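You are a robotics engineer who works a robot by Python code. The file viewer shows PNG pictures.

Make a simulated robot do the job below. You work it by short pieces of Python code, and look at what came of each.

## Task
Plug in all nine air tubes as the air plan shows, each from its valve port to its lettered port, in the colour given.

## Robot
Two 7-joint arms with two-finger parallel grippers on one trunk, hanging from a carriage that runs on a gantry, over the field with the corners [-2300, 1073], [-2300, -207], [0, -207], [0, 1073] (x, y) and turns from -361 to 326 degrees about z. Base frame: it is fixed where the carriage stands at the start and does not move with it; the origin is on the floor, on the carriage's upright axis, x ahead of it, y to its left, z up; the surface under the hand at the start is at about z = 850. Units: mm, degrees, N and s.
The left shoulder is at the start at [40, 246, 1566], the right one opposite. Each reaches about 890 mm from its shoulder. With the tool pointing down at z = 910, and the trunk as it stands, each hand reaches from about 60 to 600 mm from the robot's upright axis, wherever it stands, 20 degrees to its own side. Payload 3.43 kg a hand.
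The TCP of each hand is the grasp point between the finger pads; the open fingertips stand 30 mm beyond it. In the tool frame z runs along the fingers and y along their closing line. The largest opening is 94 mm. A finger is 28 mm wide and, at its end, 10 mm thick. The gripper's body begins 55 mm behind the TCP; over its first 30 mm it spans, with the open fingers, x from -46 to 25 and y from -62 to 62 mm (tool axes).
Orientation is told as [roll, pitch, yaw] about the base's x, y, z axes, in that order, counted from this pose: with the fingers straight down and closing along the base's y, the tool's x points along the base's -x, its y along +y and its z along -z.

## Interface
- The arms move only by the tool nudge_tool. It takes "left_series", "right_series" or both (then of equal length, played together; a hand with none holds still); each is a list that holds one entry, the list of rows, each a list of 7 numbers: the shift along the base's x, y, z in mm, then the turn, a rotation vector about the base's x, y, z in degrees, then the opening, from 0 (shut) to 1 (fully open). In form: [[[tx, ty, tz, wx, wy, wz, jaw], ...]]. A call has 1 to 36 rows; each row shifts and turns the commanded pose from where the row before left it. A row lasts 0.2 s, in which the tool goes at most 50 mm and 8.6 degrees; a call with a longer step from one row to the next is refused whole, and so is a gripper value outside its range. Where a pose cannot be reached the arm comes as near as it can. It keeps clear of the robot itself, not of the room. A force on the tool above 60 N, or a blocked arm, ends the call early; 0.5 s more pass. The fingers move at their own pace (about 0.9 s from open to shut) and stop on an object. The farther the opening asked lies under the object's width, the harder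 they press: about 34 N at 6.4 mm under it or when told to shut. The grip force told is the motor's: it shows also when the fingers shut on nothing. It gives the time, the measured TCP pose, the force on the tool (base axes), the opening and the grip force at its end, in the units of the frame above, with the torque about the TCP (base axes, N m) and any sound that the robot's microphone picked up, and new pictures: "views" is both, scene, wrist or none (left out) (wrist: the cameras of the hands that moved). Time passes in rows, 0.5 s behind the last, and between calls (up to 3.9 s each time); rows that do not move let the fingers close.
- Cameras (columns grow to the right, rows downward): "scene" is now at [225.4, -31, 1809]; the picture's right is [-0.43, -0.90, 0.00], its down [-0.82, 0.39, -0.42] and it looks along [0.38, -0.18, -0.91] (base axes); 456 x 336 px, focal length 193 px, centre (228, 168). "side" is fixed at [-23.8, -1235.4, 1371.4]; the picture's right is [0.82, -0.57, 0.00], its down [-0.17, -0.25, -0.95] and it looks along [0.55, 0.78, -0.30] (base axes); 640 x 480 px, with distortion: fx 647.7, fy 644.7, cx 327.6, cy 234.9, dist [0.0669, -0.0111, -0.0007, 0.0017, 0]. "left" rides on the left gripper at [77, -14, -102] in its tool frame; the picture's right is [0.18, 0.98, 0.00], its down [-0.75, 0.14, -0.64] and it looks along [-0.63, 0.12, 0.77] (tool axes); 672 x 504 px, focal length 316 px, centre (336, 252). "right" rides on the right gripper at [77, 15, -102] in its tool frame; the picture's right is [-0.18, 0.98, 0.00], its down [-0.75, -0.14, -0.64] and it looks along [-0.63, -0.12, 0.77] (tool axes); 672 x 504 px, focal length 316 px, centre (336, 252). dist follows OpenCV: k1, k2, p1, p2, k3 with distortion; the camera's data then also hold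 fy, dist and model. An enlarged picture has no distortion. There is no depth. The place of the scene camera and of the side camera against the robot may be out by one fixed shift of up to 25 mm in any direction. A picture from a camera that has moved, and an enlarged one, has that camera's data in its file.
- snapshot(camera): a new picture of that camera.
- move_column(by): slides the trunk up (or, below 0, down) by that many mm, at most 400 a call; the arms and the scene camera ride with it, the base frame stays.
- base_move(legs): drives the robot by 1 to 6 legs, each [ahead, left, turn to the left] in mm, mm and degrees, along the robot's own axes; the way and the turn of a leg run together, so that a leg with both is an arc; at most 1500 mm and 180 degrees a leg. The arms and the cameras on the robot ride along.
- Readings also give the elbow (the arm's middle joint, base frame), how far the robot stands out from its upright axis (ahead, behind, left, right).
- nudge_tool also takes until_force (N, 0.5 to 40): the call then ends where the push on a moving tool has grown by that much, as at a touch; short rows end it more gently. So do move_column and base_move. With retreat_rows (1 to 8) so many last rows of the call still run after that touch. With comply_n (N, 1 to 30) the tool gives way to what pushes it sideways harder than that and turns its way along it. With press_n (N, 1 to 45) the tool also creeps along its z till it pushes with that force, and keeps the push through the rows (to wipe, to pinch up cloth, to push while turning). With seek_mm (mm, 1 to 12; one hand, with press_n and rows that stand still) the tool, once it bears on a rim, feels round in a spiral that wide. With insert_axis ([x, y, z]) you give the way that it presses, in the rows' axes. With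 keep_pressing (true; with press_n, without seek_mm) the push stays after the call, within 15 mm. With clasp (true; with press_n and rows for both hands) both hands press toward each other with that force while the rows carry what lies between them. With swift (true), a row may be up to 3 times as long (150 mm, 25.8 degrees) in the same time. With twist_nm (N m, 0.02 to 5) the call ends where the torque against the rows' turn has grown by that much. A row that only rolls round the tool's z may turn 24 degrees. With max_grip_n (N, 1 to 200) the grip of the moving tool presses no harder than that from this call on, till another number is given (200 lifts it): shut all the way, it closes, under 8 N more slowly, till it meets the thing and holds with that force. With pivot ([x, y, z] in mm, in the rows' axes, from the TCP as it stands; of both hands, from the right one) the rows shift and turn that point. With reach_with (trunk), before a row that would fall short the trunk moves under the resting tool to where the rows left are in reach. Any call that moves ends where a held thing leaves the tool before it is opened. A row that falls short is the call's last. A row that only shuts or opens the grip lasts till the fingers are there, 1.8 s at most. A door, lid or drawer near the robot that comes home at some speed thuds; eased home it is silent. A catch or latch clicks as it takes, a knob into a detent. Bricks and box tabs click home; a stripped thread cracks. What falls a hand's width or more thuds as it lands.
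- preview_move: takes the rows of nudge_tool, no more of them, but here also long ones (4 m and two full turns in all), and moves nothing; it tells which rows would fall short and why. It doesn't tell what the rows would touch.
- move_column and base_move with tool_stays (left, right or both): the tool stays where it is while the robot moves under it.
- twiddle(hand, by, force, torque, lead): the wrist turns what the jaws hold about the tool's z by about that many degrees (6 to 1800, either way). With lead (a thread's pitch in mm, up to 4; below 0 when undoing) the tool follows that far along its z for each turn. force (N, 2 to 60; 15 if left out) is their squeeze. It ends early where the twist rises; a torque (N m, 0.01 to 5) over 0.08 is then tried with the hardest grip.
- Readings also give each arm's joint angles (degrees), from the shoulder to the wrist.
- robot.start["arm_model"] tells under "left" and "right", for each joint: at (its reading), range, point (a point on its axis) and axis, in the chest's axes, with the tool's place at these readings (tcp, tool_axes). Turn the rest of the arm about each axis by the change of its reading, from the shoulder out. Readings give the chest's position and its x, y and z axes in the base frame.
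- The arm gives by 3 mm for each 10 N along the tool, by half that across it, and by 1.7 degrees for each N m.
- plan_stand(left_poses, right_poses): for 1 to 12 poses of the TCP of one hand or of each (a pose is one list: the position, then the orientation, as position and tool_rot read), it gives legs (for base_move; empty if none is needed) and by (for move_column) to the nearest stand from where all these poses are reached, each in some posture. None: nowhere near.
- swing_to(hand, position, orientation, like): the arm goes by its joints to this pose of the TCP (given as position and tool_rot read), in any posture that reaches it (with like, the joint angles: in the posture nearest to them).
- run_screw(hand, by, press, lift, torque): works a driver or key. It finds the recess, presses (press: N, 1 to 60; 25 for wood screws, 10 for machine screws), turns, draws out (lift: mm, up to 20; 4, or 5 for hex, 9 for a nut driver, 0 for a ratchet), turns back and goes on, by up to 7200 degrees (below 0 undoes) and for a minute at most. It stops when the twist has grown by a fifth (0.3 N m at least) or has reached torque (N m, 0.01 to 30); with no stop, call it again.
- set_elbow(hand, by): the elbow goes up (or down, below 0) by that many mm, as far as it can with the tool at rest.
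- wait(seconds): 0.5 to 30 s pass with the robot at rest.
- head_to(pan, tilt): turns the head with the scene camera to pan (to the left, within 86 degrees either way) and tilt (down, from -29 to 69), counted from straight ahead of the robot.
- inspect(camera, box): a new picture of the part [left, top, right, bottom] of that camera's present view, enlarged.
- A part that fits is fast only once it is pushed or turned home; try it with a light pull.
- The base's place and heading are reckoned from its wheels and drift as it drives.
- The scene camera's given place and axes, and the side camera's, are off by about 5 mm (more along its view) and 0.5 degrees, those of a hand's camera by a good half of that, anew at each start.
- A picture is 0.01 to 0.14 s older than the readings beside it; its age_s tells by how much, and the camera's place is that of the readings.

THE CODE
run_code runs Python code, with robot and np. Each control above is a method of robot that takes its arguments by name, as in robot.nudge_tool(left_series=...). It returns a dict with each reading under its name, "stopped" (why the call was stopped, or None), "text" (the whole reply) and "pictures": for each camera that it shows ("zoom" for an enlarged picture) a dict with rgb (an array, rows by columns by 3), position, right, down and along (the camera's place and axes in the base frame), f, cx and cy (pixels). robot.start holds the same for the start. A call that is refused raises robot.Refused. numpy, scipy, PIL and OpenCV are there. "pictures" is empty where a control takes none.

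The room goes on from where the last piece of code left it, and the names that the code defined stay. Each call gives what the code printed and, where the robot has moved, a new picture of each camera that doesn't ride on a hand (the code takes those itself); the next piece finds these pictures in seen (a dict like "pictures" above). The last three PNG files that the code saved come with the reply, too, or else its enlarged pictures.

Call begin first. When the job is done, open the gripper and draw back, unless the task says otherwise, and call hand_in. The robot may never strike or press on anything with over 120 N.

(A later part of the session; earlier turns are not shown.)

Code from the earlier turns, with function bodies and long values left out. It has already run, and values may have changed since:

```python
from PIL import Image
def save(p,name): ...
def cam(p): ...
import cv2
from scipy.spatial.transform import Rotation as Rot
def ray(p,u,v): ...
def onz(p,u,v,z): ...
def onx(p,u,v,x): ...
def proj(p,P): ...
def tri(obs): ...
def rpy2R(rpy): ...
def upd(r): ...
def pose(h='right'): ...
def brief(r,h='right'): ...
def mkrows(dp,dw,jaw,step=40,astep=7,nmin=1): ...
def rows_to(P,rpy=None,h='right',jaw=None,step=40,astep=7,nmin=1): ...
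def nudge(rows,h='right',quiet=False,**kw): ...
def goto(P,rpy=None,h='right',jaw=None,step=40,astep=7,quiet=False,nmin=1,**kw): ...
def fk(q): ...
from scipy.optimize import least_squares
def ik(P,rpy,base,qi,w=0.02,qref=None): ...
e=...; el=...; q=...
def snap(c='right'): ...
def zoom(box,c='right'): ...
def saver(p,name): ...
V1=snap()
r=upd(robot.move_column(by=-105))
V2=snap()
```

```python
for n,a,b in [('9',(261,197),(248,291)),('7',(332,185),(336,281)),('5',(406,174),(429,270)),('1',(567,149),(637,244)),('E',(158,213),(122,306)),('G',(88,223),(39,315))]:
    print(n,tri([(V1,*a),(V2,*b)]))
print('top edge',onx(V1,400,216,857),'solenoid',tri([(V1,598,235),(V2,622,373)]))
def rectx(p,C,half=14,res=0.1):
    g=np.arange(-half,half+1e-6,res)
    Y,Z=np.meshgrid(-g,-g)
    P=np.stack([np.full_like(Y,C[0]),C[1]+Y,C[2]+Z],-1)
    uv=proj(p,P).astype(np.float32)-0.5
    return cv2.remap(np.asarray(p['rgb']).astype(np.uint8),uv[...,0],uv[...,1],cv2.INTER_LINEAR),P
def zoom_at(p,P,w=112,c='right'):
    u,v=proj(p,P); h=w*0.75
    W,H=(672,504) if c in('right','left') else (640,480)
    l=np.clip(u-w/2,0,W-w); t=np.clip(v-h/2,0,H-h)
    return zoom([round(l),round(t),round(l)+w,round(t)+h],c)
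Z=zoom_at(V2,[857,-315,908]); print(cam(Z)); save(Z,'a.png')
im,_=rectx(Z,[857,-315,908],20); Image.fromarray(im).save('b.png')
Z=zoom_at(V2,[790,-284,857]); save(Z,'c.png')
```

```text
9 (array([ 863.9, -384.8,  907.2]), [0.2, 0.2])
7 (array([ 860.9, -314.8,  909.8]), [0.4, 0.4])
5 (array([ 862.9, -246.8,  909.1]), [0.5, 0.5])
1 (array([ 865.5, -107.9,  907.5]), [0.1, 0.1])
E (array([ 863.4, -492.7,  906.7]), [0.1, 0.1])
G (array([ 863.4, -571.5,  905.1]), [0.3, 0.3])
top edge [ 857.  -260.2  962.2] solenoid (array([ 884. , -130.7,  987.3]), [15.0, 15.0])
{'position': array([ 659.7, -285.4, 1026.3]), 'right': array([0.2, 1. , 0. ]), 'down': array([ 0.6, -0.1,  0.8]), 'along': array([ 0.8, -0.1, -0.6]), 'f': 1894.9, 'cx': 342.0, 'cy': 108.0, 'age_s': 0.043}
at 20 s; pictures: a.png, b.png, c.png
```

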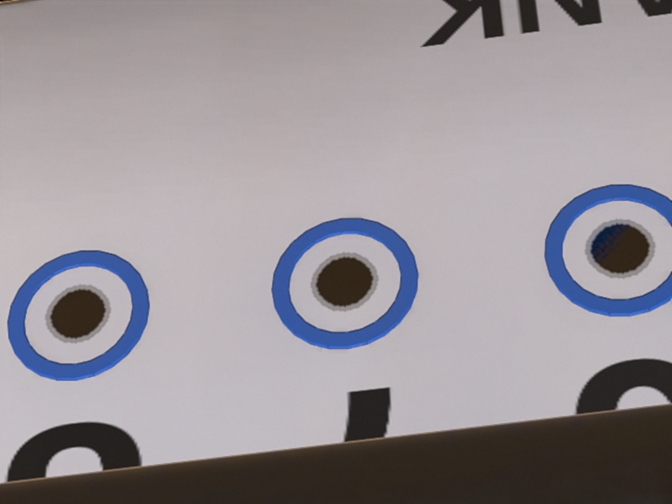

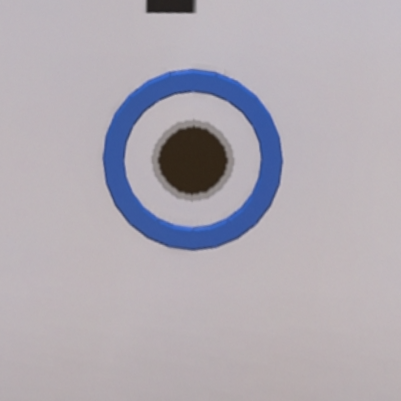

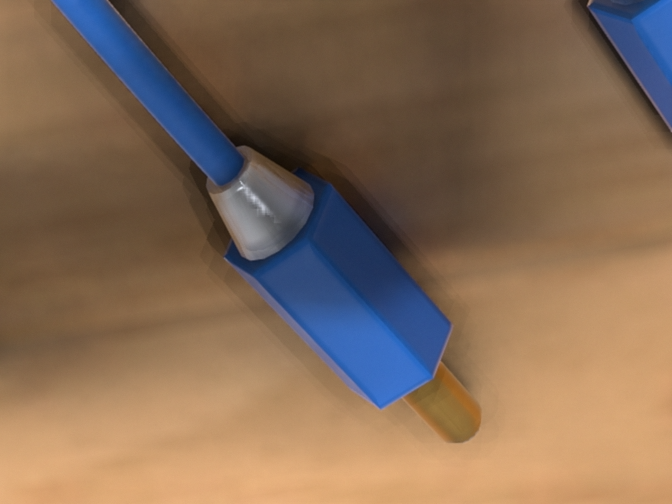

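```python
PORT={str(i):np.array([863,-108-34.6*(i-1),908.]) for i in range(1,10)}
for i,n in enumerate('EFGHJ'): PORT[n]=np.array([863,-492.7-39.4*i,907.])
for i,n in enumerate('ABCD'): PORT[n]=np.array([862,128-34.6*i,907.])
def ringfit(Z,C,half=17,dbg=None):
    im,P=rectx(Z,C,half); f=im.astype(float)
    bl=(f[...,2]-f[...,0])/(f[...,2]+f[...,0]+20)
    m=((bl>0.2)&(f[...,2]>45)).astype(np.float32)
    yy,xx=np.mgrid[-100:101,-100:101]; rr=np.hypot(xx,yy)
    K=((rr>70)&(rr<88)).astype(np.float32); K/=K.sum()
    K2=(((rr>45)&(rr<62))|((rr>94)&(rr<100))).astype(np.float32); K2/=K2.sum()
    s=cv2.filter2D(m,-1,K-0.7*K2,borderType=cv2.BORDER_CONSTANT)
    j,i=np.unravel_index(np.argmax(s),s.shape); c=np.array([i,j],float)
    bs=cv2.GaussianBlur(bl.astype(np.float32),(0,0),1.0)
    for it in range(2):
        pts=[];rs=np.arange(55,105,0.5)
        for a in np.radians(np.arange(0,360,4)):
            x=(c[0]+rs*np.cos(a)).astype(np.float32);y=(c[1]+rs*np.sin(a)).astype(np.float32)
            v=cv2.remap(bs,x[None],y[None],cv2.INTER_LINEAR)[0]
            pk=v[(rs>70)&(rs<88)].max()
            if pk<0.2: continue
            k=v>pk*0.55
            if k[:4].any() or k[-4:].any(): continue
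            wd=k.sum()*0.5
            if not 13<wd<32: continue
            rm=rs[k].mean(); pts.append(c+rm*np.array([np.cos(a),np.sin(a)]))
        if len(pts)<25: return None
        pts=np.array(pts)
        sol=least_squares(lambda x:np.hypot(*(pts-x[:2]).T)-x[2],[*c,79],loss='soft_l1',f_scale=1.0)
        c=sol.x[:2]
    X=np.array([C[0],C[1]+half-c[0]*0.1,C[2]+half-c[1]*0.1])
    if dbg:
        im=im.copy()
        for q in pts: cv2.circle(im,tuple(int(round(a)) for a in q),1,(0,255,0),-1)
        Image.fromarray(im).save(dbg)
    return X,len(pts)/90,sol.x[2]*0.1,np.std(sol.fun)*0.1
OBS=[]
def survey(names,minfrac=0.9):
    V=snap(); out=[]
    r=upd(robot.wait(seconds=0.5)); p,Rm=pose()
    for n in names:
        u,v=proj(V,PORT[n])
        if not(30<u<642 and 25<v<330-0.12*u+10): continue
        Z=zoom_at(V,PORT[n]); f=ringfit(Z,PORT[n])
        if f and f[1]>=minfrac:
            uv=proj(Z,f[0]); OBS.append(dict(n=n,Z=cam(Z),uv=uv,p=p,R=Rm)); out.append((n,f[0][1:].round(1).tolist(),round(f[2],2)))
    print(out); return V
names=list('123456789EFGHJ')
survey(names)
for P,o in [([780,-300,990],[0,-15,0]),([790,-330,960],[0,-15,25]),([790,-230,960],[0,-15,-25]),([800,-280,980],[0,-35,0]),([800,-280,975],[15,-10,0]),([800,-340,1000],[-15,-20,0])]:
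    goto(P,o); V=survey(names)
```

```text
[('1', [-112.2, 910.3], np.float64(8.02)), ('2', [-146.0, 910.2], np.float64(8.03)), ('5', [-247.7, 909.7], np.float64(8.06)), ('6', [-281.7, 909.6], np.float64(8.06)), ('7', [-315.7, 909.4], np.float64(8.08)), ('8', [-349.8, 909.3], np.float64(8.08)), ('9', [-384.0, 909.1], np.float64(8.09)), ('F', [-530.8, 908.5], np.float64(8.12)), ('G', [-570.1, 908.3], np.float64(8.14))]
t 22.6 pos [778.1, -304.1, 988.7] rot [0.1, -14.9, -0.2] F [0.1, -0.1, 0.7] w 94.0 gf 0.1 elb [387.3, -320.8, 1050.6] stopped None
[('1', [-112.6, 912.0], np.float64(7.99)), ('2', [-146.2, 911.8], np.float64(8.0)), ('5', [-247.5, 911.2], np.float64(8.03)), ('6', [-281.3, 911.0], np.float64(8.04)), ('7', [-315.3, 910.8], np.float64(8.05)), ('8', [-349.3, 910.6], np.float64(8.06)), ('E', [-490.7, 909.9], np.float64(8.1)), ('F', [-530.0, 909.6], np.float64(8.12)), ('G', [-569.3, 909.4], np.float64(8.13))]
t 24.3 pos [790.2, -327.0, 962.0] rot [-0.2, -14.8, 25.3] F [0.0, -0.6, -0.3] w 94.0 gf 0.1 elb [402.6, -305.6, 1060.4] stopped None
[('5', [-250.0, 908.4], np.float64(8.07)), ('6', [-283.9, 908.3], np.float64(8.08)), ('7', [-317.9, 908.2], np.float64(8.08)), ('8', [-352.0, 908.1], np.float64(8.09))]
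t 26.8 pos [788.0, -230.4, 959.4] rot [-0.2, -15.2, -24.8] F [0.2, -0.4, 0.6] w 94.0 gf 0.1 elb [408.5, -326.9, 1064.8] stopped None
[('1', [-109.1, 908.6], np.float64(8.07)), ('2', [-143.1, 908.5], np.float64(8.08)), ('4', [-211.3, 908.1], np.float64(8.1)), ('5', [-245.5, 907.9], np.float64(8.1)), ('6', [-279.7, 907.7], np.float64(8.11)), ('7', [-313.9, 907.6], np.float64(8.12)), ('8', [-348.2, 907.4], np.float64(8.13)), ('9', [-382.6, 907.2], np.float64(8.14))]
t 28.7 pos [800.5, -280.0, 979.9] rot [0.2, -34.7, -0.3] F [-0.4, -0.4, -0.5] w 94.0 gf 0.0 elb [355.4, -351.4, 1031.2] stopped None
[('1', [-111.8, 910.2], np.float64(7.98)), ('2', [-145.4, 910.0], np.float64(7.99)), ('3', [-179.1, 909.8], np.float64(8.0)), ('5', [-246.6, 909.4], np.float64(8.01)), ('6', [-280.4, 909.2], np.float64(8.02)), ('7', [-314.2, 909.0], np.float64(8.03)), ('8', [-348.1, 908.8], np.float64(8.04)), ('9', [-382.1, 908.6], np.float64(8.04)), ('E', [-489.0, 908.0], np.float64(8.07))]
t 30.6 pos [799.1, -277.9, 973.1] rot [15.4, -10.2, 0.4] F [0.5, 0.7, -0.2] w 94.0 gf 0.1 elb [419.1, -270.5, 1079.5] stopped None
[('1', [-114.1, 910.7], np.float64(7.96)), ('4', [-214.8, 910.2], np.float64(7.99)), ('5', [-248.5, 910.1], np.float64(8.0)), ('6', [-282.2, 909.9], np.float64(8.0)), ('7', [-316.0, 909.8], np.float64(8.01))]
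t 32.5 pos [801.5, -341.0, 999.4] rot [-15.4, -20.0, -0.5] F [-0.4, -0.1, -0.1] w 94.0 gf 0.1 elb [409.4, -392.9, 1068.3] stopped None
[('4', [-214.0, 910.6], np.float64(8.03)), ('5', [-247.8, 910.5], np.float64(8.04)), ('7', [-315.7, 910.3], np.float64(8.05)), ('8', [-349.7, 910.2], np.float64(8.06)), ('9', [-383.7, 910.1], np.float64(8.06)), ('E', [-490.6, 909.9], np.float64(8.07)), ('F', [-529.6, 909.7], np.float64(8.07)), ('G', [-568.7, 909.6], np.float64(8.08)), ('H', [-607.7, 909.5], np.float64(8.08)), ('J', [-646.8, 909.4], np.float64(8.09))]
at 33 s; pictures: scene, side, 125_zoom.png, 126_zoom.png, 127_zoom.png
```

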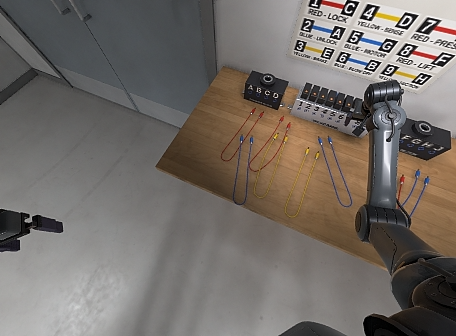

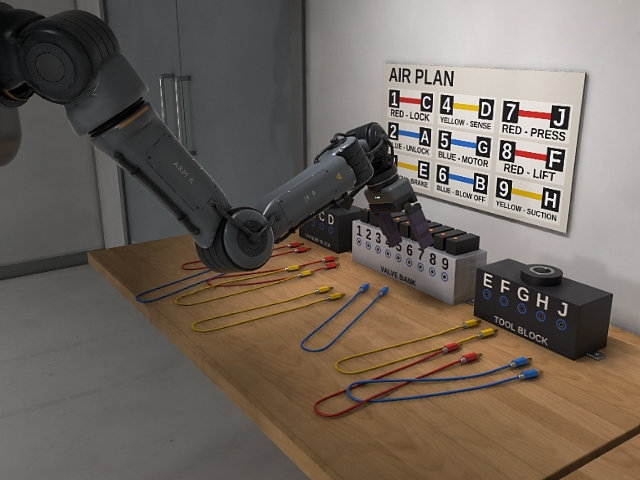

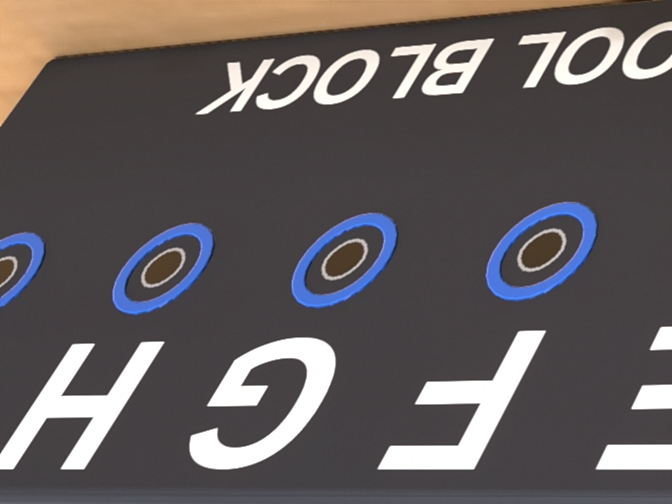

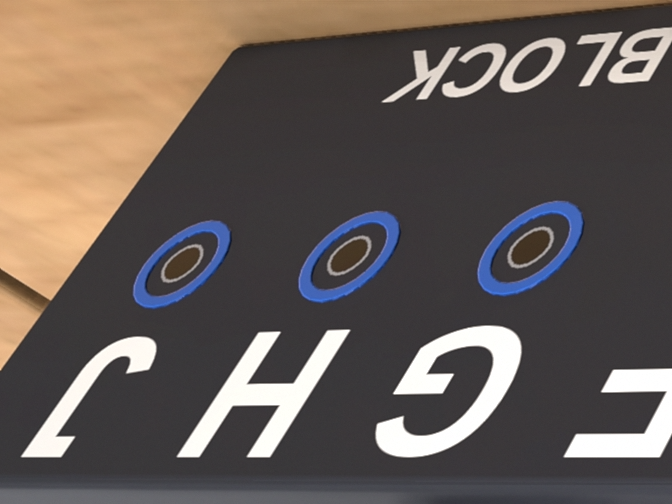

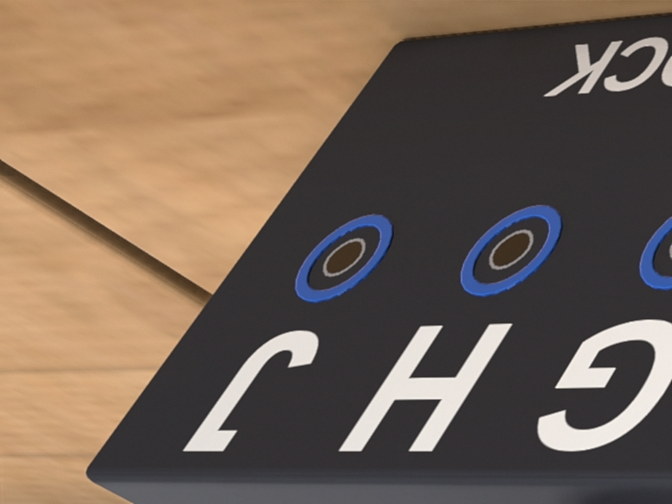

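```python
np.set_printoptions(precision=2,suppress=True,linewidth=150)
def corr(Z,x,d=None):
    # x: mount shift (camera axes) and turn (deg, camera axes)
    A=np.array([Z['right'],Z['down'],Z['along']],float).T
    U,_,Vt=np.linalg.svd(A); A=U@Vt
    pos=np.array(Z['position'],float)+A@x[:3]; A=A@Rot.from_rotvec(x[3:6],degrees=True).as_matrix()
    if d is not None:
        Rd=Rot.from_rotvec(d[3:6],degrees=True).as_matrix(); pos=d[6:9]+Rd@(pos-d[6:9])+d[:3]; A=Rd@A
    o=dict(Z); o.update(position=pos,right=A[:,0],down=A[:,1],along=A[:,2]); return o
keys=[]; 
for o in OBS:
    k=tuple(o['p']); 
    if k not in keys: keys.append(k)
    o['v']=keys.index(k)
def ports_from(y):
    d=np.array([np.sin(np.radians(y[3])),-np.cos(np.radians(y[3])),0])
    D={str(i):y[:3]+d*y[4]*(i-5) for i in range(1,10)}
    for i,n in enumerate('EFGHJ'): D[n]=np.array([y[5],y[6],y[7]])+d*y[8]*(i-2)
    return D
def res(x):
    D=ports_from(x[6:15]); nv=x[15:].reshape(-1,6); out=[]
    for o in OBS:
        Z=corr(o['Z'],x[:6],np.r_[nv[o['v']],o['p']]); out.append((proj(Z,D[o['n']])-o['uv'])/1.0)
    return np.r_[np.concatenate(out),(nv/np.array([.4,.4,.4,.1,.1,.1])).ravel(),x[:6]/np.array([3,3,3,.4,.4,.4])]
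x0=np.r_[np.zeros(6),863,-247,908,0,34,863,-570,908,39,np.zeros(6*len(keys))]
s=least_squares(res,x0); print(s.x[:6],s.x[6:15]); print(s.x[15:].reshape(-1,6)); print(np.std(s.fun[:2*len(OBS)]))
print(np.sqrt(np.diag(np.linalg.inv(s.jac.T@s.jac)))[:15])
print(OBS[0]['Z'])
Image.fromarray(np.zeros((8,8,3),np.uint8)).save('a.png')
```

```text
[ 0.97  0.95 -0.1   0.11  0.09 -0.22] [ 867.58 -245.59  906.59   -0.01   34.78  867.83 -574.17  906.51   39.88]
[[-0.32 -0.09 -0.57 -0.03  0.08  0.  ]
 [-0.31 -0.44 -0.61 -0.02  0.09  0.04]
 [ 0.76  0.51  0.68  0.08 -0.1  -0.02]
 [ 0.68  0.23  0.47 -0.07 -0.08  0.01]
 [-0.6  -0.47 -0.07 -0.05  0.05  0.02]
 [-0.41  0.4   0.23  0.08  0.01  0.01]
 [ 0.21 -0.14 -0.12  0.01 -0.01 -0.07]]
0.15907531540452088
[0.89 1.04 0.92 0.14 0.16 0.1  0.63 0.64 1.27 0.18 0.18 1.25 2.05 1.37 0.29]
{'position': array([ 660.4, -286.1, 1025.2]), 'right': array([0.17, 0.98, 0.04]), 'down': array([ 0.56, -0.13,  0.82]), 'along': array([ 0.81, -0.12, -0.57]), 'f': 1894.9, 'cx': -1344.0, 'cy': 312.0, 'age_s': 0.021}
at 33 s; pictures: a.png
```

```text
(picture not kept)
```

```python
s=least_squares(lambda x:np.r_[res(x),(x[10]-35)/0.03,(x[14]-40)/0.03],s.x); print(s.x[:6],s.x[6:15])
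CAL=s.x[:6].copy(); PORT.update(ports_from(s.x[6:15]))
_snap,_zoom=snap,zoom
def snap(c='right'):
    p=_snap(c); return corr(p,CAL) if c=='right' else p
def zoom(box,c='right'):
    p=_zoom(box,c); return corr(p,CAL) if c=='right' else p
goto([800,-290,930],[0,-15,35])
Va=snap(); Za=zoom_at(Va,[795,-284,857]); save(Za,'a.png')
goto([770,-270,930],[0,-15,-15],jaw=0.16)
nudge([[0,0,0,0,0,0,0.16]]*3)
Vb=snap(); Zb=zoom_at(Vb,[795,-284,857]); save(Zb,'b.png'); save(Vb,'c.png')
```

```text
[ 0.74  0.29 -0.8   0.13  0.09 -0.22] [ 867.67 -245.41  905.55   -0.01   34.99  867.55 -575.3   905.72   40.  ]
t 34.8 pos [796.5, -288.8, 931.6] rot [0.0, -14.9, 35.2] F [0.3, 0.7, -0.5] w 94.0 gf 0.1 elb [407.5, -300.6, 1061.9] stopped None
t 36.8 pos [772.2, -269.9, 928.6] rot [0.0, -15.0, -15.2] F [0.0, 0.3, -0.3] w 15.4 gf 0.1 elb [378.8, -334.5, 1041.8] stopped None
t 37.4 pos [772.3, -270.2, 928.7] rot [0.0, -15.0, -15.1] F [-0.5, -0.5, 0.0] w 15.4 gf 0.1 elb [378.8, -334.5, 1041.8] stopped None
at 37 s; pictures: scene, side, a.png, b.png, c.png
```

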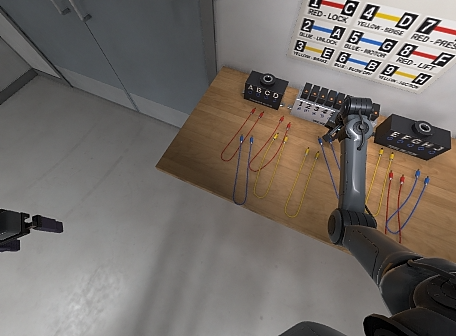

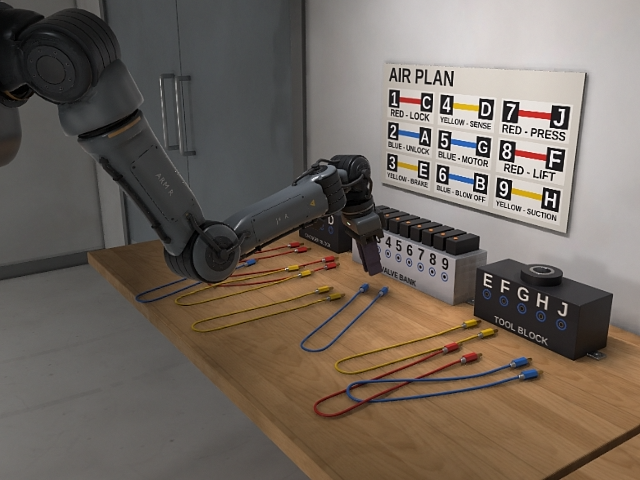

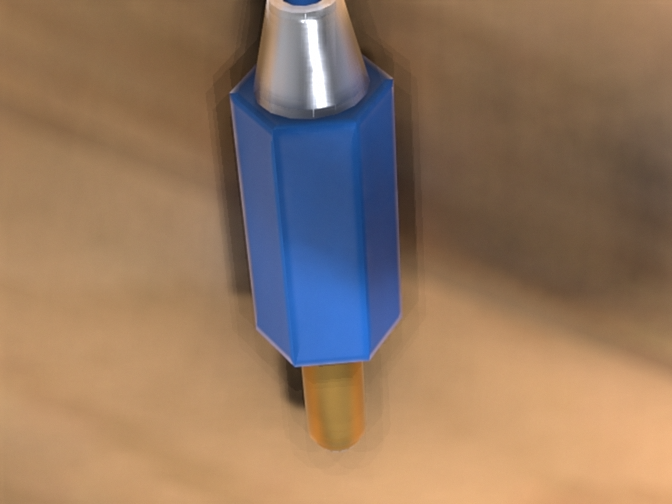

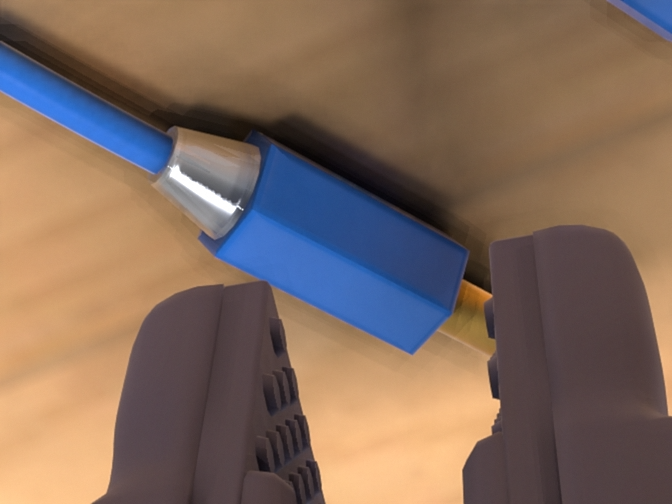

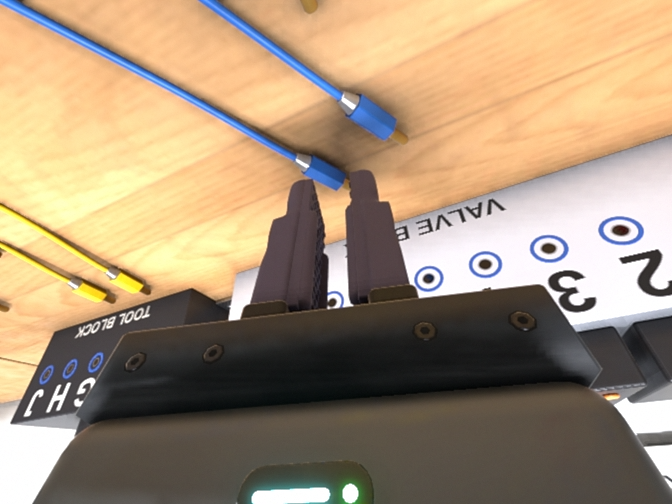

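```python
pairs=dict(topRL=((275,133),(257,208)),topRR=((357,128),(275,146)),topFL=((297,365),(452,312)),topFR=((369,359),(468,252)),midRL=((231,94),(200,238)),midFL=((257,328),(413,353)),tube=((302,0),(164,155)))
Q={}
for k,(a,b) in pairs.items():
    Q[k],e=tri([(Za,*a),(Zb,*b)]); print(k,Q[k],e)
print('len',np.linalg.norm(Q['topRL']-Q['topFL']),np.linalg.norm(Q['topRR']-Q['topFR']),'flat',np.linalg.norm(Q['topFL']-Q['topFR']))
for z in (853,855,857):
    print(z,'width',np.linalg.norm(onz(Za,231,94,z)-onz(Za,393,79,z)),np.linalg.norm(onz(Za,257,328,z)-onz(Za,400,316,z)),'tip',onz(Za,336,449,z),'front mid',onz(Za,328.5,322,z),'rear mid',onz(Za,312,86,z),'pin dia',np.linalg.norm(onz(Za,304,390,z)-onz(Za,364,388,z)))
p,Rm=pose()
def totool(Z,p,Rm):
    o=dict(Z); o.update(position=Rm.T@(Z['position']-p),right=Rm.T@Z['right'],down=Rm.T@Z['down'],along=Rm.T@Z['along']); return o
Zt=totool(Zb,p,Rm); print(cam(Zt))
for u,v in [(268,282),(492,242),(180,290),(600,228)]: print(onz(Zt,u,v,30))
print('table edge of the bank',onx(Vb,450,210,867.7),onx(V1,400,135,867.7),'top',onx(corr(V1,CAL),400,216,867.7))
```

```text
topRL [ 791.22 -291.34  849.52] [0.5, 0.5]
topRR [ 785.88 -285.53  850.65] [0.7, 0.7]
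topFL [ 813.37 -279.03  849.81] [0.6, 0.6]
topFR [ 807.36 -273.69  850.92] [0.9, 0.9]
midRL [ 788.38 -297.02  853.09] [1.4, 1.4]
midFL [ 811.47 -284.5   852.78] [2.8, 2.8]
tube [ 778.06 -294.92  853.12] [1.1, 1.1]
len 25.33827947830391 24.529330485787344 flat 8.117477366472825
853 width 14.12107573349344 13.946983474427002 tip [ 818.43 -272.32  853.  ] front mid [ 804.69 -279.69  853.  ] rear mid [ 783.45 -291.33  853.  ] pin dia 6.046943550989376
855 width 13.940419140394754 13.768554113516712 tip [ 816.97 -273.13  855.  ] front mid [ 803.41 -280.4   855.  ] rear mid [ 782.44 -291.9   855.  ] pin dia 5.969582573596545
857 width 13.75976254729607 13.590124752606476 tip [ 815.51 -273.94  857.  ] front mid [ 802.12 -281.12  857.  ] rear mid [ 781.43 -292.46  857.  ] pin dia 5.892221596203717
{'position': array([  78.31,   15.65, -102.8 ]), 'right': array([-0.18,  0.98,  0.  ]), 'down': array([-0.75, -0.14, -0.64]), 'along': array([-0.63, -0.12,  0.77]), 'f': 1894.9, 'cx': 408.0, 'cy': 720.0, 'age_s': 0.035}
[14.06 -7.05 30.  ]
[14.24 10.31 30.  ]
[ 14.61 -13.85  30.  ]
[13.9  18.46 30.  ]
table edge of the bank [ 867.7  -218.99  855.37] [ 867.7  -241.54  844.88] top [ 867.7  -257.48  952.54]
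at 37 s; pictures: none, as the robot has not moved
```

```python
goto([780,-390,905],[0,-15,0])
r=nudge([[0,0,-2,0,0,0,0.16]]*22,until_force=3); print(r['text'][:600])
r=upd(robot.wait(seconds=0.5)); brief(r)
p,Rm=pose(); print('low corner',p+Rm@np.array([14,0,30]))
Vc=snap(); save(Vc,'a.png')
nudge([[0,0,10,0,0,0,0.16]]*3)
```

```text
t 38.8 pos [779.3, -390.6, 908.3] rot [0.1, -15.1, 0.1] F [-0.1, 0.1, 0.3] w 15.4 gf 0.1 elb [375.4, -345.9, 1039.4] stopped None
t 42.0 pos [781.1, -391.4, 882.0] rot [0.1, -15.1, 0.0] F [0.0, 0.3, 0.2] w 15.2 gf 0.0 elb [373.0, -352.2, 1041.4] stopped stopped in row 13 (right hand): the force on the tool changed by as much as was asked; the commanded pose now lies on the row's line, as far along as the tool got
time_s: 42.0
left_position: [22.0, 409.3, 1063.7]
left_tool_rot: [0.3, -0.1, 49.5]
left_contact_force: [-0.1, -1.1, 0.5]
left_wrist_torque: [0.02, 0.0, -0.01]
left_grip_width: 94.1
left_finger_force: 0.1
left_joint angles: [114.1, 56.3, -125.6, 100.4, -72.8, 10.0, 131.4]
left_elbow: [-237.4, 308.6, 1410.6]
right_position: [781.1, -391.4, 882.0]
right_tool_rot: [0.1, -15.1, 0.0]
right_contact_force: [0.0, 0.3, 0.2]
right_wrist_torque: [0.0, -0.01, 0.04]
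right_grip_width: 15.2
right_finger_force: 0.0
right_joint angles: [13.2, 19.0, 56.7, 76.0, -14.1, -84.0, 5.1]
right_elbow: [373.0, -352.2, 104
t 42.5 pos [781.2, -391.5, 882.0] rot [0.1, -15.1, 0.0] F [-0.2, -0.4, 0.6] w 15.3 gf 0.1 elb [373.0, -352.2, 1041.4] stopped None
low corner [ 775.5  -391.45  849.39]
t 43.5 pos [778.1, -390.5, 912.2] rot [0.1, -15.1, 0.0] F [-0.3, -0.4, 0.1] w 15.3 gf 0.0 elb [372.9, -348.0, 1040.2] stopped None
at 43 s; pictures: scene, side, a.png
```

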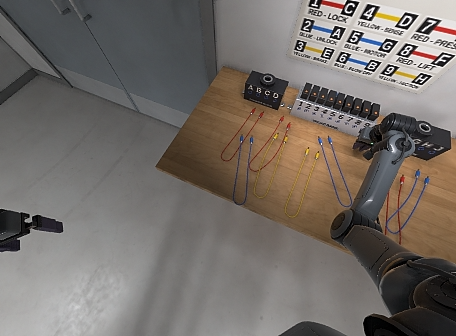

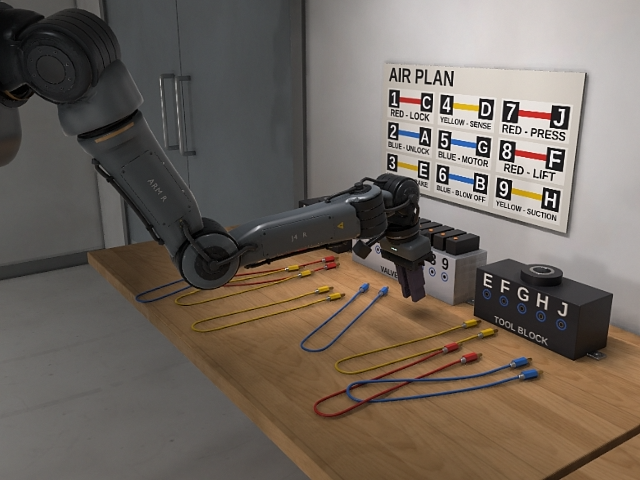

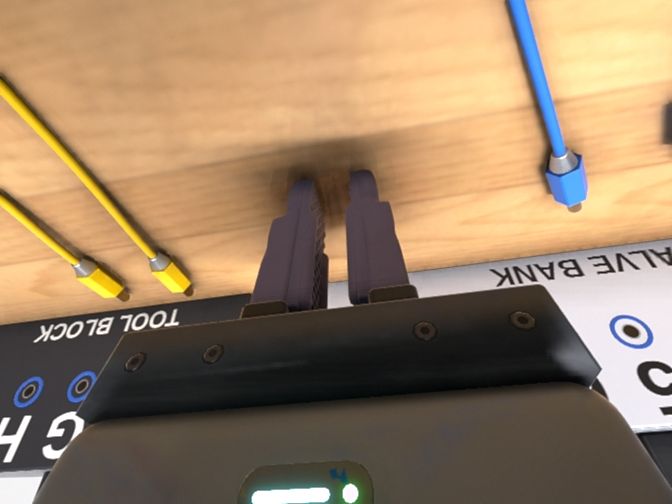

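```python
def blank(): Image.fromarray(np.zeros((8,8,3),np.uint8)).save('a.png')
def see_ports(names,V=None,minfrac=0.6):
    V=V or snap(); out={}
    for n in names:
        u,v=proj(V,PORT[n])
        if not(30<u<642 and 25<v<340-0.12*u+10): continue
        w=int(np.clip(112*170/np.linalg.norm(V['position']-PORT[n]),112,200)//4*4)
        Z=zoom_at(V,PORT[n],w); f=ringfit(Z,PORT[n])
        if f and f[1]>=minfrac: out[n]=(Z,proj(Z,f[0]),f)
    return out
def pnp(obs):
    # shift of the ports (in the frame of the readings) that fits the sightings
    s=least_squares(lambda d:np.concatenate([proj(Z,PORT[n]+d)-uv for n,(Z,uv,f) in obs.items()]),np.zeros(3))
    return s.x,np.std(s.fun)
for nm,V in (('Va',Va),('Vb',Vb),('Vc',Vc)):
    ob={}
    for n in PORT:
        u,v=proj(V,PORT[n])
        if 20<u<652 and 20<v<420:
            f=ringfit(V,PORT[n])
            if f and f[1]>0.8: ob[n]=(V,proj(V,f[0]),f)
    print(nm,list(ob),pnp(ob) if len(ob)>1 else None)
goto([800,-300,965],[0,-15,0],jaw=0.3)
for d in ([0,0,0],[0,0,0],[0,0,10],[0,0,-10],[10,0,0],[-10,0,0],[0,10,0],[0,-10,0],[0,2,0],[0,0,2],[0,-2,-2]):
    r=nudge([[*d,0,0,0,0.3]],quiet=True); ob=see_ports('456789'); dd,e=pnp(ob)
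    print(d,r['right_position'],r['right_tool_rot'],r['chest position'],list(ob),dd,round(e,1),'true',np.array(r['right_position'])-dd)
blank()
```

```text
Va ['5', '6', '9'] (array([-2.61, -2.21, -0.86]), np.float64(0.033897988636185025))
Vb ['2', '3', '4', '5'] (array([-0.65,  0.35, -0.02]), np.float64(0.07489408074586573))
Vc ['5'] None
t 44.5 pos [801.1, -300.7, 963.2] rot [0.1, -15.1, -0.1] F [-0.9, 0.6, -1.0] w 28.0 gf 0.1 elb [403.7, -324.5, 1059.7] stopped None
[0, 0, 0] [801.1, -300.8, 962.9] [0.2, -15.1, 0.0] [-0.4, -203.1, 1340.5] ['4', '5', '7', '9'] [-0.42 -1.06  0.44] 0.2 true [ 801.52 -299.74  962.46]
[0, 0, 0] [801.2, -300.5, 962.9] [0.2, -15.1, 0.0] [-0.4, -203.0, 1340.5] ['4', '5', '7', '9'] [-0.43 -1.05  0.41] 0.2 true [ 801.63 -299.45  962.49]
[0, 0, 10] [801.8, -298.9, 972.6] [0.2, -15.1, 0.0] [-0.2, -203.1, 1340.5] ['4', '5', '7', '9'] [-0.81  0.89 -0.31] 0.6 true [ 802.61 -299.79  972.91]
[0, 0, -10] [801.2, -299.1, 964.2] [0.2, -15.1, 0.0] [-0.7, -203.0, 1340.5] ['4', '5', '7', '9'] [0.39 0.59 0.56] 0.1 true [ 800.81 -299.69  963.64]
[10, 0, 0] [810.8, -298.9, 964.5] [0.2, -15.1, 0.0] [-0.6, -203.0, 1340.5] ['4', '5', '7', '9'] [0.47 1.71 0.35] 0.1 true [ 810.33 -300.61  964.15]
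[-10, 0, 0] [799.7, -299.8, 964.9] [0.2, -15.2, 0.0] [-0.3, -203.1, 1340.5] ['4', '5', '7', '9'] [0.35 1.99 0.78] 0.2 true [ 799.35 -301.79  964.12]
[0, 10, 0] [800.2, -288.4, 964.3] [0.1, -15.1, -0.1] [-0.4, -203.1, 1340.5] ['4', '6', '9'] [-0.7   0.36  1.27] 0.6 true [ 800.9  -288.76  963.03]
[0, -10, 0] [802.7, -299.9, 964.1] [0.2, -15.1, 0.0] [-0.4, -203.0, 1340.5] ['4', '5', '7', '9'] [ 0.14  1.13 -0.17] 0.2 true [ 802.56 -301.03  964.27]
[0, 2, 0] [802.3, -297.0, 965.0] [0.2, -15.2, 0.0] [-0.4, -203.1, 1340.5] ['4', '5', '7', '9'] [-0.23 -0.2   0.45] 0.1 true [ 802.53 -296.8   964.55]
[0, 0, 2] [801.1, -297.2, 967.1] [0.2, -15.1, 0.0] [-0.4, -203.0, 1340.5] ['4', '5', '7', '9'] [ 0.26  0.34 -0.33] 0.2 true [ 800.84 -297.54  967.43]
[0, -2, -2] [802.2, -299.9, 966.1] [0.2, -15.1, -0.1] [-0.3, -203.2, 1340.5] ['4', '5', '7', '9'] [0.51 0.27 0.9 ] 0.2 true [ 801.69 -300.17  965.2 ]
at 51 s; pictures: scene, side, a.png
```

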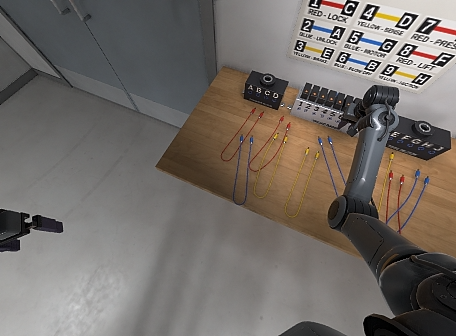

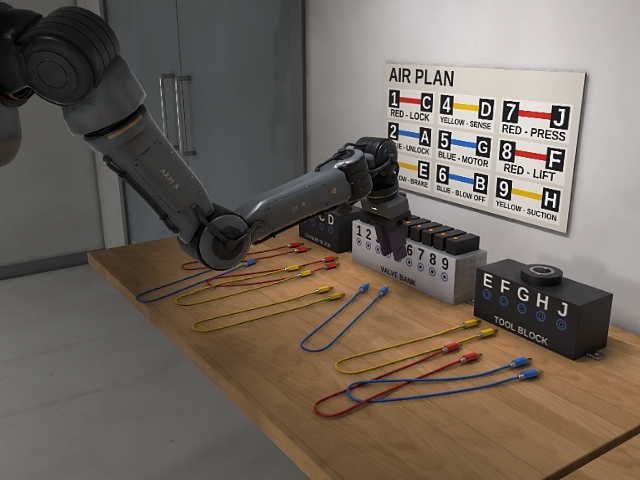

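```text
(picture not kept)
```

```python
Zraw_t=None
def uncorr(Z,x):
    A=np.array([Z['right'],Z['down'],Z['along']],float).T@Rot.from_rotvec(x[3:6],degrees=True).as_matrix().T
    o=dict(Z); o.update(position=Z['position']-A@x[:3],right=A[:,0],down=A[:,1],along=A[:,2]); return o
# mean nominal camera in the tool frame
Ts=[totool(o['Z'],o['p'],o['R']) for o in OBS]
CT={k:np.mean([t[k] for t in Ts],0) for k in('position','right','down','along')}; print(CT,np.std([t['position'] for t in Ts],0))
Ztn=dict(Zb); Ztn.update(CT)
def res2(x):
    D=ports_from(x[6:15]); nv=x[15:].reshape(-1,6); out=[]
    for o in OBS:
        Z=corr(o['Z'],x[:6],np.r_[nv[o['v']],o['p']]); out.append((proj(Z,D[o['n']])-o['uv'])/0.5)
    Zc=corr(Ztn,x[:6]); a=onz(Zc,268,282,30); b=onz(Zc,492,242,30)
    return np.r_[np.concatenate(out),(nv/np.array([.7,.7,.7,.08,.08,.08])).ravel(),x[:6]/np.array([2.5,2.5,2.5,.3,.3,.3]),(x[10]-35)/0.03,(x[14]-40)/0.03,(a[1]+b[1])/2/0.2,((a[0]+b[0])/2-14)/0.6]
s=least_squares(res2,s.x); print(s.x[:6],s.x[6:15],np.std(s.fun[:2*len(OBS)]),s.fun[-2:]); print(s.x[15:].reshape(-1,6))
CAL=s.x[:6].copy(); PORT.update(ports_from(s.x[6:15]))
CTC=corr(dict(CT),CAL); print(CTC)
def intool(Z):
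    o=dict(Z); o.update({k:CTC[k] for k in('position','right','down','along')}); return o
def toolpose(Z):
    A=np.array([Z['right'],Z['down'],Z['along']]).T; B=np.array([CTC['right'],CTC['down'],CTC['along']]).T
    Rm=A@B.T; return Z['position']-Rm@CTC['position'],Rm
ZT=849.5; ZA=ZT+6.1; TILT=12
goto([790,-520,960],[0,-TILT,0],jaw=0.7)
V=snap(); save(V,'a.png')
Z=zoom_at(V,[825,-520,ZA],168); save(Z,'b.png')
```

```text
{'position': array([  76.31,   14.76, -101.26]), 'right': array([-0.18,  0.98,  0.  ]), 'down': array([-0.75, -0.14, -0.64]), 'along': array([-0.63, -0.12,  0.77])} [0.81 0.76 0.65]
[-0.98 -0.73 -0.75 -0.01  0.15 -0.23] [ 867.21 -246.76  905.02    0.04   35.    867.46 -576.73  905.1    40.  ] 0.08288662015804632 [ 0.28 -0.32]
[[-0.35 -0.14 -0.94 -0.03  0.03  0.03]
 [-0.38 -0.54 -0.71 -0.    0.02  0.07]
 [ 0.43  0.7   0.6   0.05 -0.02 -0.02]
 [ 1.37  0.18  0.45 -0.05 -0.03 -0.02]
 [-1.05 -0.35  0.21 -0.04  0.01  0.03]
 [-0.48  0.37  0.69  0.02 -0.   -0.01]
 [ 0.46 -0.22 -0.31  0.04 -0.01 -0.08]]
{'position': array([  77.52,   13.99, -101.37]), 'right': array([-0.18,  0.98,  0.  ]), 'down': array([-0.75, -0.14, -0.64]), 'along': array([-0.63, -0.12,  0.77])}
t 52.4 pos [787.3, -520.3, 960.5] rot [-0.3, -12.0, 0.3] F [0.0, 0.2, -0.8] w 66.5 gf 0.1 elb [418.4, -388.9, 1075.1] stopped None
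at 52 s; pictures: scene, side, a.png, b.png
```

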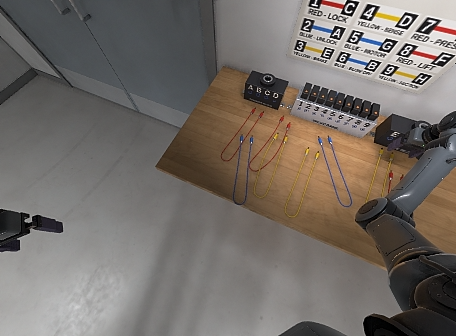

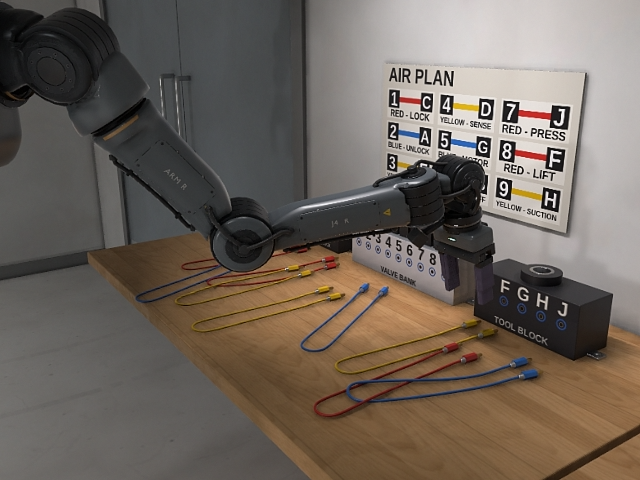

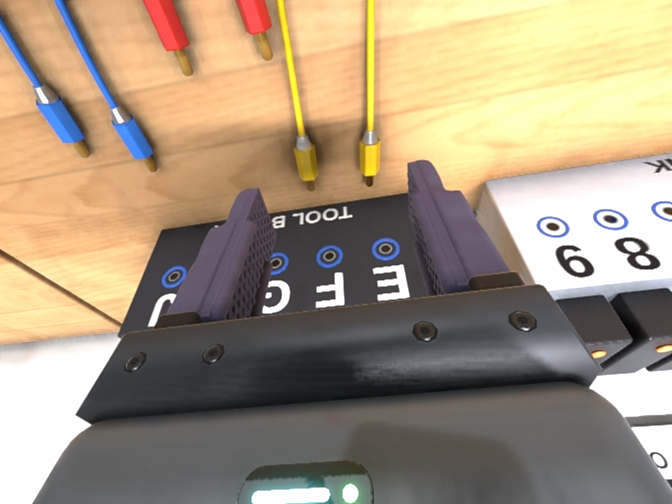

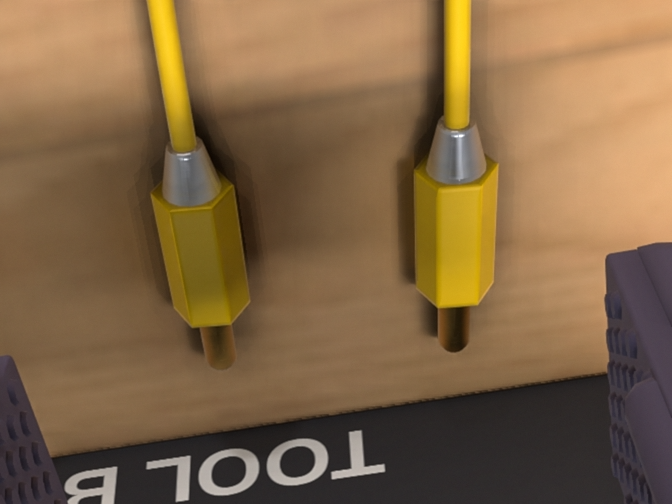

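```python
from scipy import ndimage as ndi
from scipy.spatial import ConvexHull
def cmask(rgb,col):
    hsv=cv2.cvtColor(cv2.GaussianBlur(np.asarray(rgb).astype(np.uint8),(0,0),1.0),cv2.COLOR_RGB2HSV_FULL).astype(float)
    h=hsv[...,0]*360/256; s_=hsv[...,1]/255; v=hsv[...,2]/255
    if col=='y': return (h>41)&(h<65)&(s_>0.55)&(v>0.2)
    if col=='r': return ((h<12)|(h>340))&(s_>0.55)&(v>0.15)
    return (h>200)&(h<235)&(s_>0.5)&(v>0.15)
PR,PL,PIN=7.0,24.0,14.5
def plugR(yaw,pitch=0,roll=0): return Rot.from_euler('xyz',[roll,pitch,yaw],degrees=True).as_matrix()
def hexpts(F,Rp,r=None,l=None):
    r=r or PR; l=l or PL
    a=np.radians(np.arange(6)*60)
    return np.array([F+Rp@np.array([x,r*np.cos(t),r*np.sin(t)]) for x in(0,-l) for t in a])
def circ(F,Rp,x,r,n=16): return np.array([F+Rp@np.array([x,r*np.cos(t),r*np.sin(t)]) for t in np.linspace(0,2*np.pi,n,endpoint=False)])
def drawplug(im,Z,F,Rp,col=(0,255,0)):
    uv=proj(Z,hexpts(F,Rp))-0.5
    def ln(a,b): cv2.line(im,tuple(int(round(x*8)) for x in a),tuple(int(round(x*8)) for x in b),col,1,cv2.LINE_AA,3)
    for i in range(6):
        if i<4: ln(uv[i],uv[i+6])
        if i<3: ln(uv[i],uv[i+1]); ln(uv[i+6],uv[i+7])
    pp=np.vstack([circ(F,Rp,0,3)]+[circ(F,Rp,PIN-3+3*np.sin(a),3*np.cos(a)) for a in np.radians([0,20,40,60,80])])
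    uv=proj(Z,pp)-0.5; h=uv[ConvexHull(uv).vertices]
    for i in range(len(h)): ln(h[i-1],h[i])
    return im
def edgepts(Z,F,Rp,r=None,l=None):
    H=hexpts(F,Rp,r,l); uv=proj(Z,H); return uv
def fitplug(Z,col,C,yaw,z=None,free=False,roll0=0):
    # C: rough centre of the body; returns centre of its front face, yaw
    z=ZA if z is None else z
    m=cmask(Z['rgb'],col); sc=Z['f']/((np.array(C)-Z['position'])@Z['along'])
    k=max(3,int(sc*5.2))|1
    mo=cv2.morphologyEx(m.astype(np.uint8),cv2.MORPH_OPEN,cv2.getStructuringElement(cv2.MORPH_ELLIPSE,(k,k)))
    lab,n=ndi.label(mo)
    if n==0: return None
    cs=np.array(ndi.center_of_mass(mo,lab,range(1,n+1)))[:,::-1]; ar=ndi.sum(mo,lab,range(1,n+1))/sc**2
    dd=np.linalg.norm(cs-proj(Z,C),axis=1)/sc+1000*(ar<80); i=np.argmin(dd)
    comp=cv2.dilate((lab==i+1).astype(np.uint8),np.ones((k//2|1,k//2|1),np.uint8))&m
    comp=ndi.binary_fill_holes(comp)
    sd=(ndi.distance_transform_edt(~comp)-ndi.distance_transform_edt(comp)); sd=np.where(sd>0,sd-0.5,sd+0.5)/sc
    c0=onz(Z,*cs[i],z+1)
    def model(x): 
        Rp=plugR(x[2],0,x[3]); return np.array([x[0],x[1],z])+Rp[:,0]*PL/2,Rp
    def samples(x,idx):
        F,Rp=model(x); uv=proj(Z,hexpts(F,Rp,*(x[4:6] if free else (None,None))))[idx]
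        t=np.linspace(0.1,0.9,9)[:,None]
        return np.vstack([uv[j-1]*(1-t)+uv[j]*t for j in range(len(idx))])
    best=None
    for y0 in (yaw,yaw-20,yaw+20):
        x=np.array([c0[0],c0[1],y0,roll0]+([PR,PL] if free else []),float)
        for it in range(3):
            F,Rp=model(x); idx=ConvexHull(proj(Z,hexpts(F,Rp))).vertices
            P=samples(x,idx); cu=proj(Z,np.vstack([circ(F,Rp,-PL,5.8),circ(F,Rp,-PL-10,3.6)])).astype(np.float32); ch=cv2.convexHull(cu)
            ok=np.array([cv2.pointPolygonTest(ch,(float(a),float(b)),False)<0 for a,b in P])
            def f(x):
                P=samples(x,idx)[ok]-0.5
                return np.r_[ndi.map_coordinates(sd,[P[:,1],P[:,0]],order=1,mode='nearest'),(x[3]-roll0)*0.02]
            so=least_squares(f,x,loss='soft_l1',f_scale=0.25,diff_step=None,x_scale=[1,1,3,5]+([1,1] if free else [])); x=so.x
        e=np.mean(np.abs(so.fun))
        if best is None or e<best[0]: best=(e,x)
    e,x=best; F,Rp=model(x)
    return dict(F=F,yaw=x[2],roll=x[3],R=Rp,err=e,x=x,area=ar[i])
im=np.asarray(Z['rgb']).astype(np.uint8).copy()
for uv in ((457,235),(200,255)):
    f=fitplug(Z,'y',onz(Z,*uv,ZA),0,free=True); print(f['x'],f['err'],f['area'])
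    f=fitplug(Z,'y',onz(Z,*uv,ZA),0); print(f['F'],f['yaw'],f['roll'],f['err']); drawplug(im,Z,f['F'],f['R'])
Image.fromarray(im).save('a.png')
Za2=corr(uncorr(Za,np.array([0.74,0.29,-0.8,0.13,0.09,-0.22])),CAL)
f=fitplug(Za2,'b',onz(Za2,320,220,ZA),30,free=True); print(f['x'],f['err'])
im=np.asarray(Za['rgb']).astype(np.uint8).copy(); drawplug(im,Za2,f['F'],f['R']); Image.fromarray(im).save('b.png')
for n,uv in dict(R3a=(255,15),R3b=(168,25),B3a=(133,140),B3b=(60,120)).items(): print(n,onz(V,*uv,ZA))
```

```text
[ 825.02 -498.91   -5.32    3.78    6.67   22.43] 0.131466355639698 276.55330581030967
[ 837.14 -500.14  855.6 ] -6.013629299327325 -11.747395607188967 0.41317372504258404
[ 820.46 -542.79   -6.27   -1.42    6.71   22.25] 0.1155099761665326 274.6914625445045
[ 832.65 -544.02  855.6 ] -5.527161898355335 10.809451479514681 0.41797748739406837
[ 792.88 -286.97   24.6    -4.79    5.77   21.61] 0.18572352083757374
R3a [ 733.35 -546.72  855.6 ]
R3b [ 729.48 -590.21  855.6 ]
B3a [ 782.52 -648.4   855.6 ]
B3b [ 762.09 -682.07  855.6 ]
at 52 s; pictures: a.png, b.png
```

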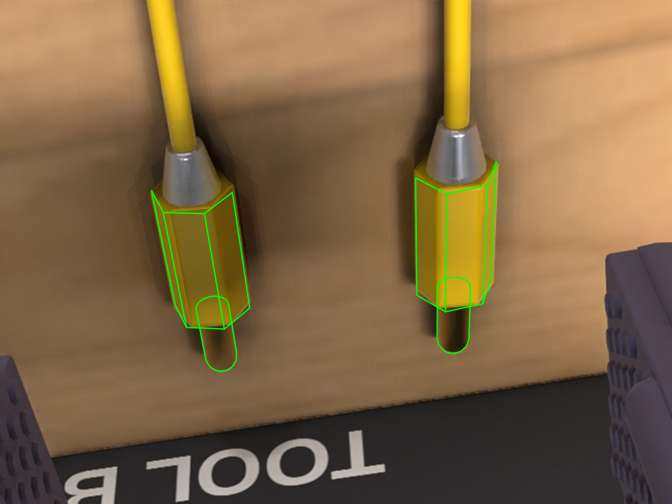

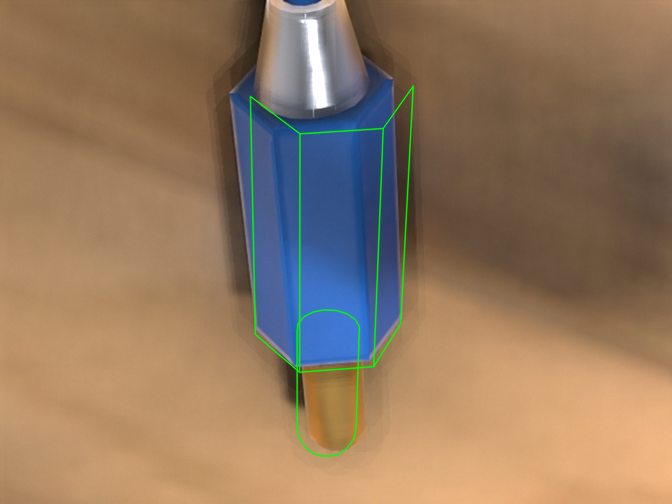

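```python
def cmask(rgb,col):
    g=cv2.GaussianBlur(np.asarray(rgb).astype(np.uint8),(0,0),1.0); f=g.astype(float)+1
    hsv=cv2.cvtColor(g,cv2.COLOR_RGB2HSV_FULL).astype(float)
    h=hsv[...,0]*360/256; s_=hsv[...,1]/255; v=hsv[...,2]/255
    if col=='y': return (h>39)&(h<65)&(s_>0.52)&(v>0.15)
    if col=='r': return ((h<14)|(h>340))&(s_>0.48)&(v>0.15)
    return (h>200)&(h<245)&(s_>0.27)&(v>0.15)
PR,PL,PIN=6.8,22.6,15.2
f=fitplug(Za2,'b',onz(Za2,320,220,ZA),30,free=True); print(f['x'],f['err'])
f=fitplug(Za2,'b',onz(Za2,320,220,ZA),30); print(f['x'],f['err'])
im=np.asarray(Za['rgb']).astype(np.uint8).copy(); drawplug(im,Za2,f['F'],f['R']); Image.fromarray(im).save('b.png')
GAP=2.5   # body's front stands this far ahead of the fingers' front corners
def grasp_pose(F,yaw,tilt=None,gap=None,clear=1.2):
    t=np.radians(TILT if tilt is None else tilt); gap=GAP if gap is None else gap
    d=np.array([np.cos(np.radians(yaw)),np.sin(np.radians(yaw)),0])
    P=np.array(F)-d*(gap+30*np.sin(t)+14*np.cos(t)); P[2]=ZT+clear+30*np.cos(t)+14*np.sin(t)
    return P,[0,-np.degrees(t),yaw]
def find(col,C,yaw,fn='a.png',w=112,V=None):
    V=V or snap(); Z=zoom_at(V,C,w); f=fitplug(Z,col,C,yaw)
    im=np.asarray(Z['rgb']).astype(np.uint8).copy()
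    if f:
        drawplug(im,Z,f['F'],f['R']); f['C']=f['F']-f['R'][:,0]*PL/2; f['Z']=Z
        print('plug F',f['F'],'yaw %.1f roll %.1f err %.2f area %d'%(f['yaw'],f['roll'],f['err'],f['area']))
    if fn: Image.fromarray(im).save(fn)
    return f
f=find('y',[825,-499,ZA],-5,None)
P,o=grasp_pose(f['F'],f['yaw']); print(P,o)
goto(P+[0,0,22],o,jaw=0.30)
f=find('y',f['C'],f['yaw'],w=140); save(snap(),'c.png')
```

```text
[ 792.88 -287.31 -168.89   -0.      0.     -0.  ] 1.1314869746354273e-14
[ 793.29 -287.64   28.81    0.05] 0.08656144273159813
plug F [ 837.03 -499.93  855.6 ] yaw -5.2 roll 3.3 err 0.13 area 284
[ 814.69 -497.9   882.96] [0, np.float64(-12.000000000000002), np.float64(-5.1907897801140255)]
t 53.3 pos [813.6, -498.5, 904.6] rot [0.0, -11.6, -5.4] F [0.2, 0.0, 0.0] w 28.0 gf 0.1 elb [431.2, -398.9, 1083.4] stopped None
plug F [ 836.15 -499.21  855.6 ] yaw -1.2 roll 43.3 err 0.54 area 158
at 53 s; pictures: scene, side, b.png, a.png, c.png
```

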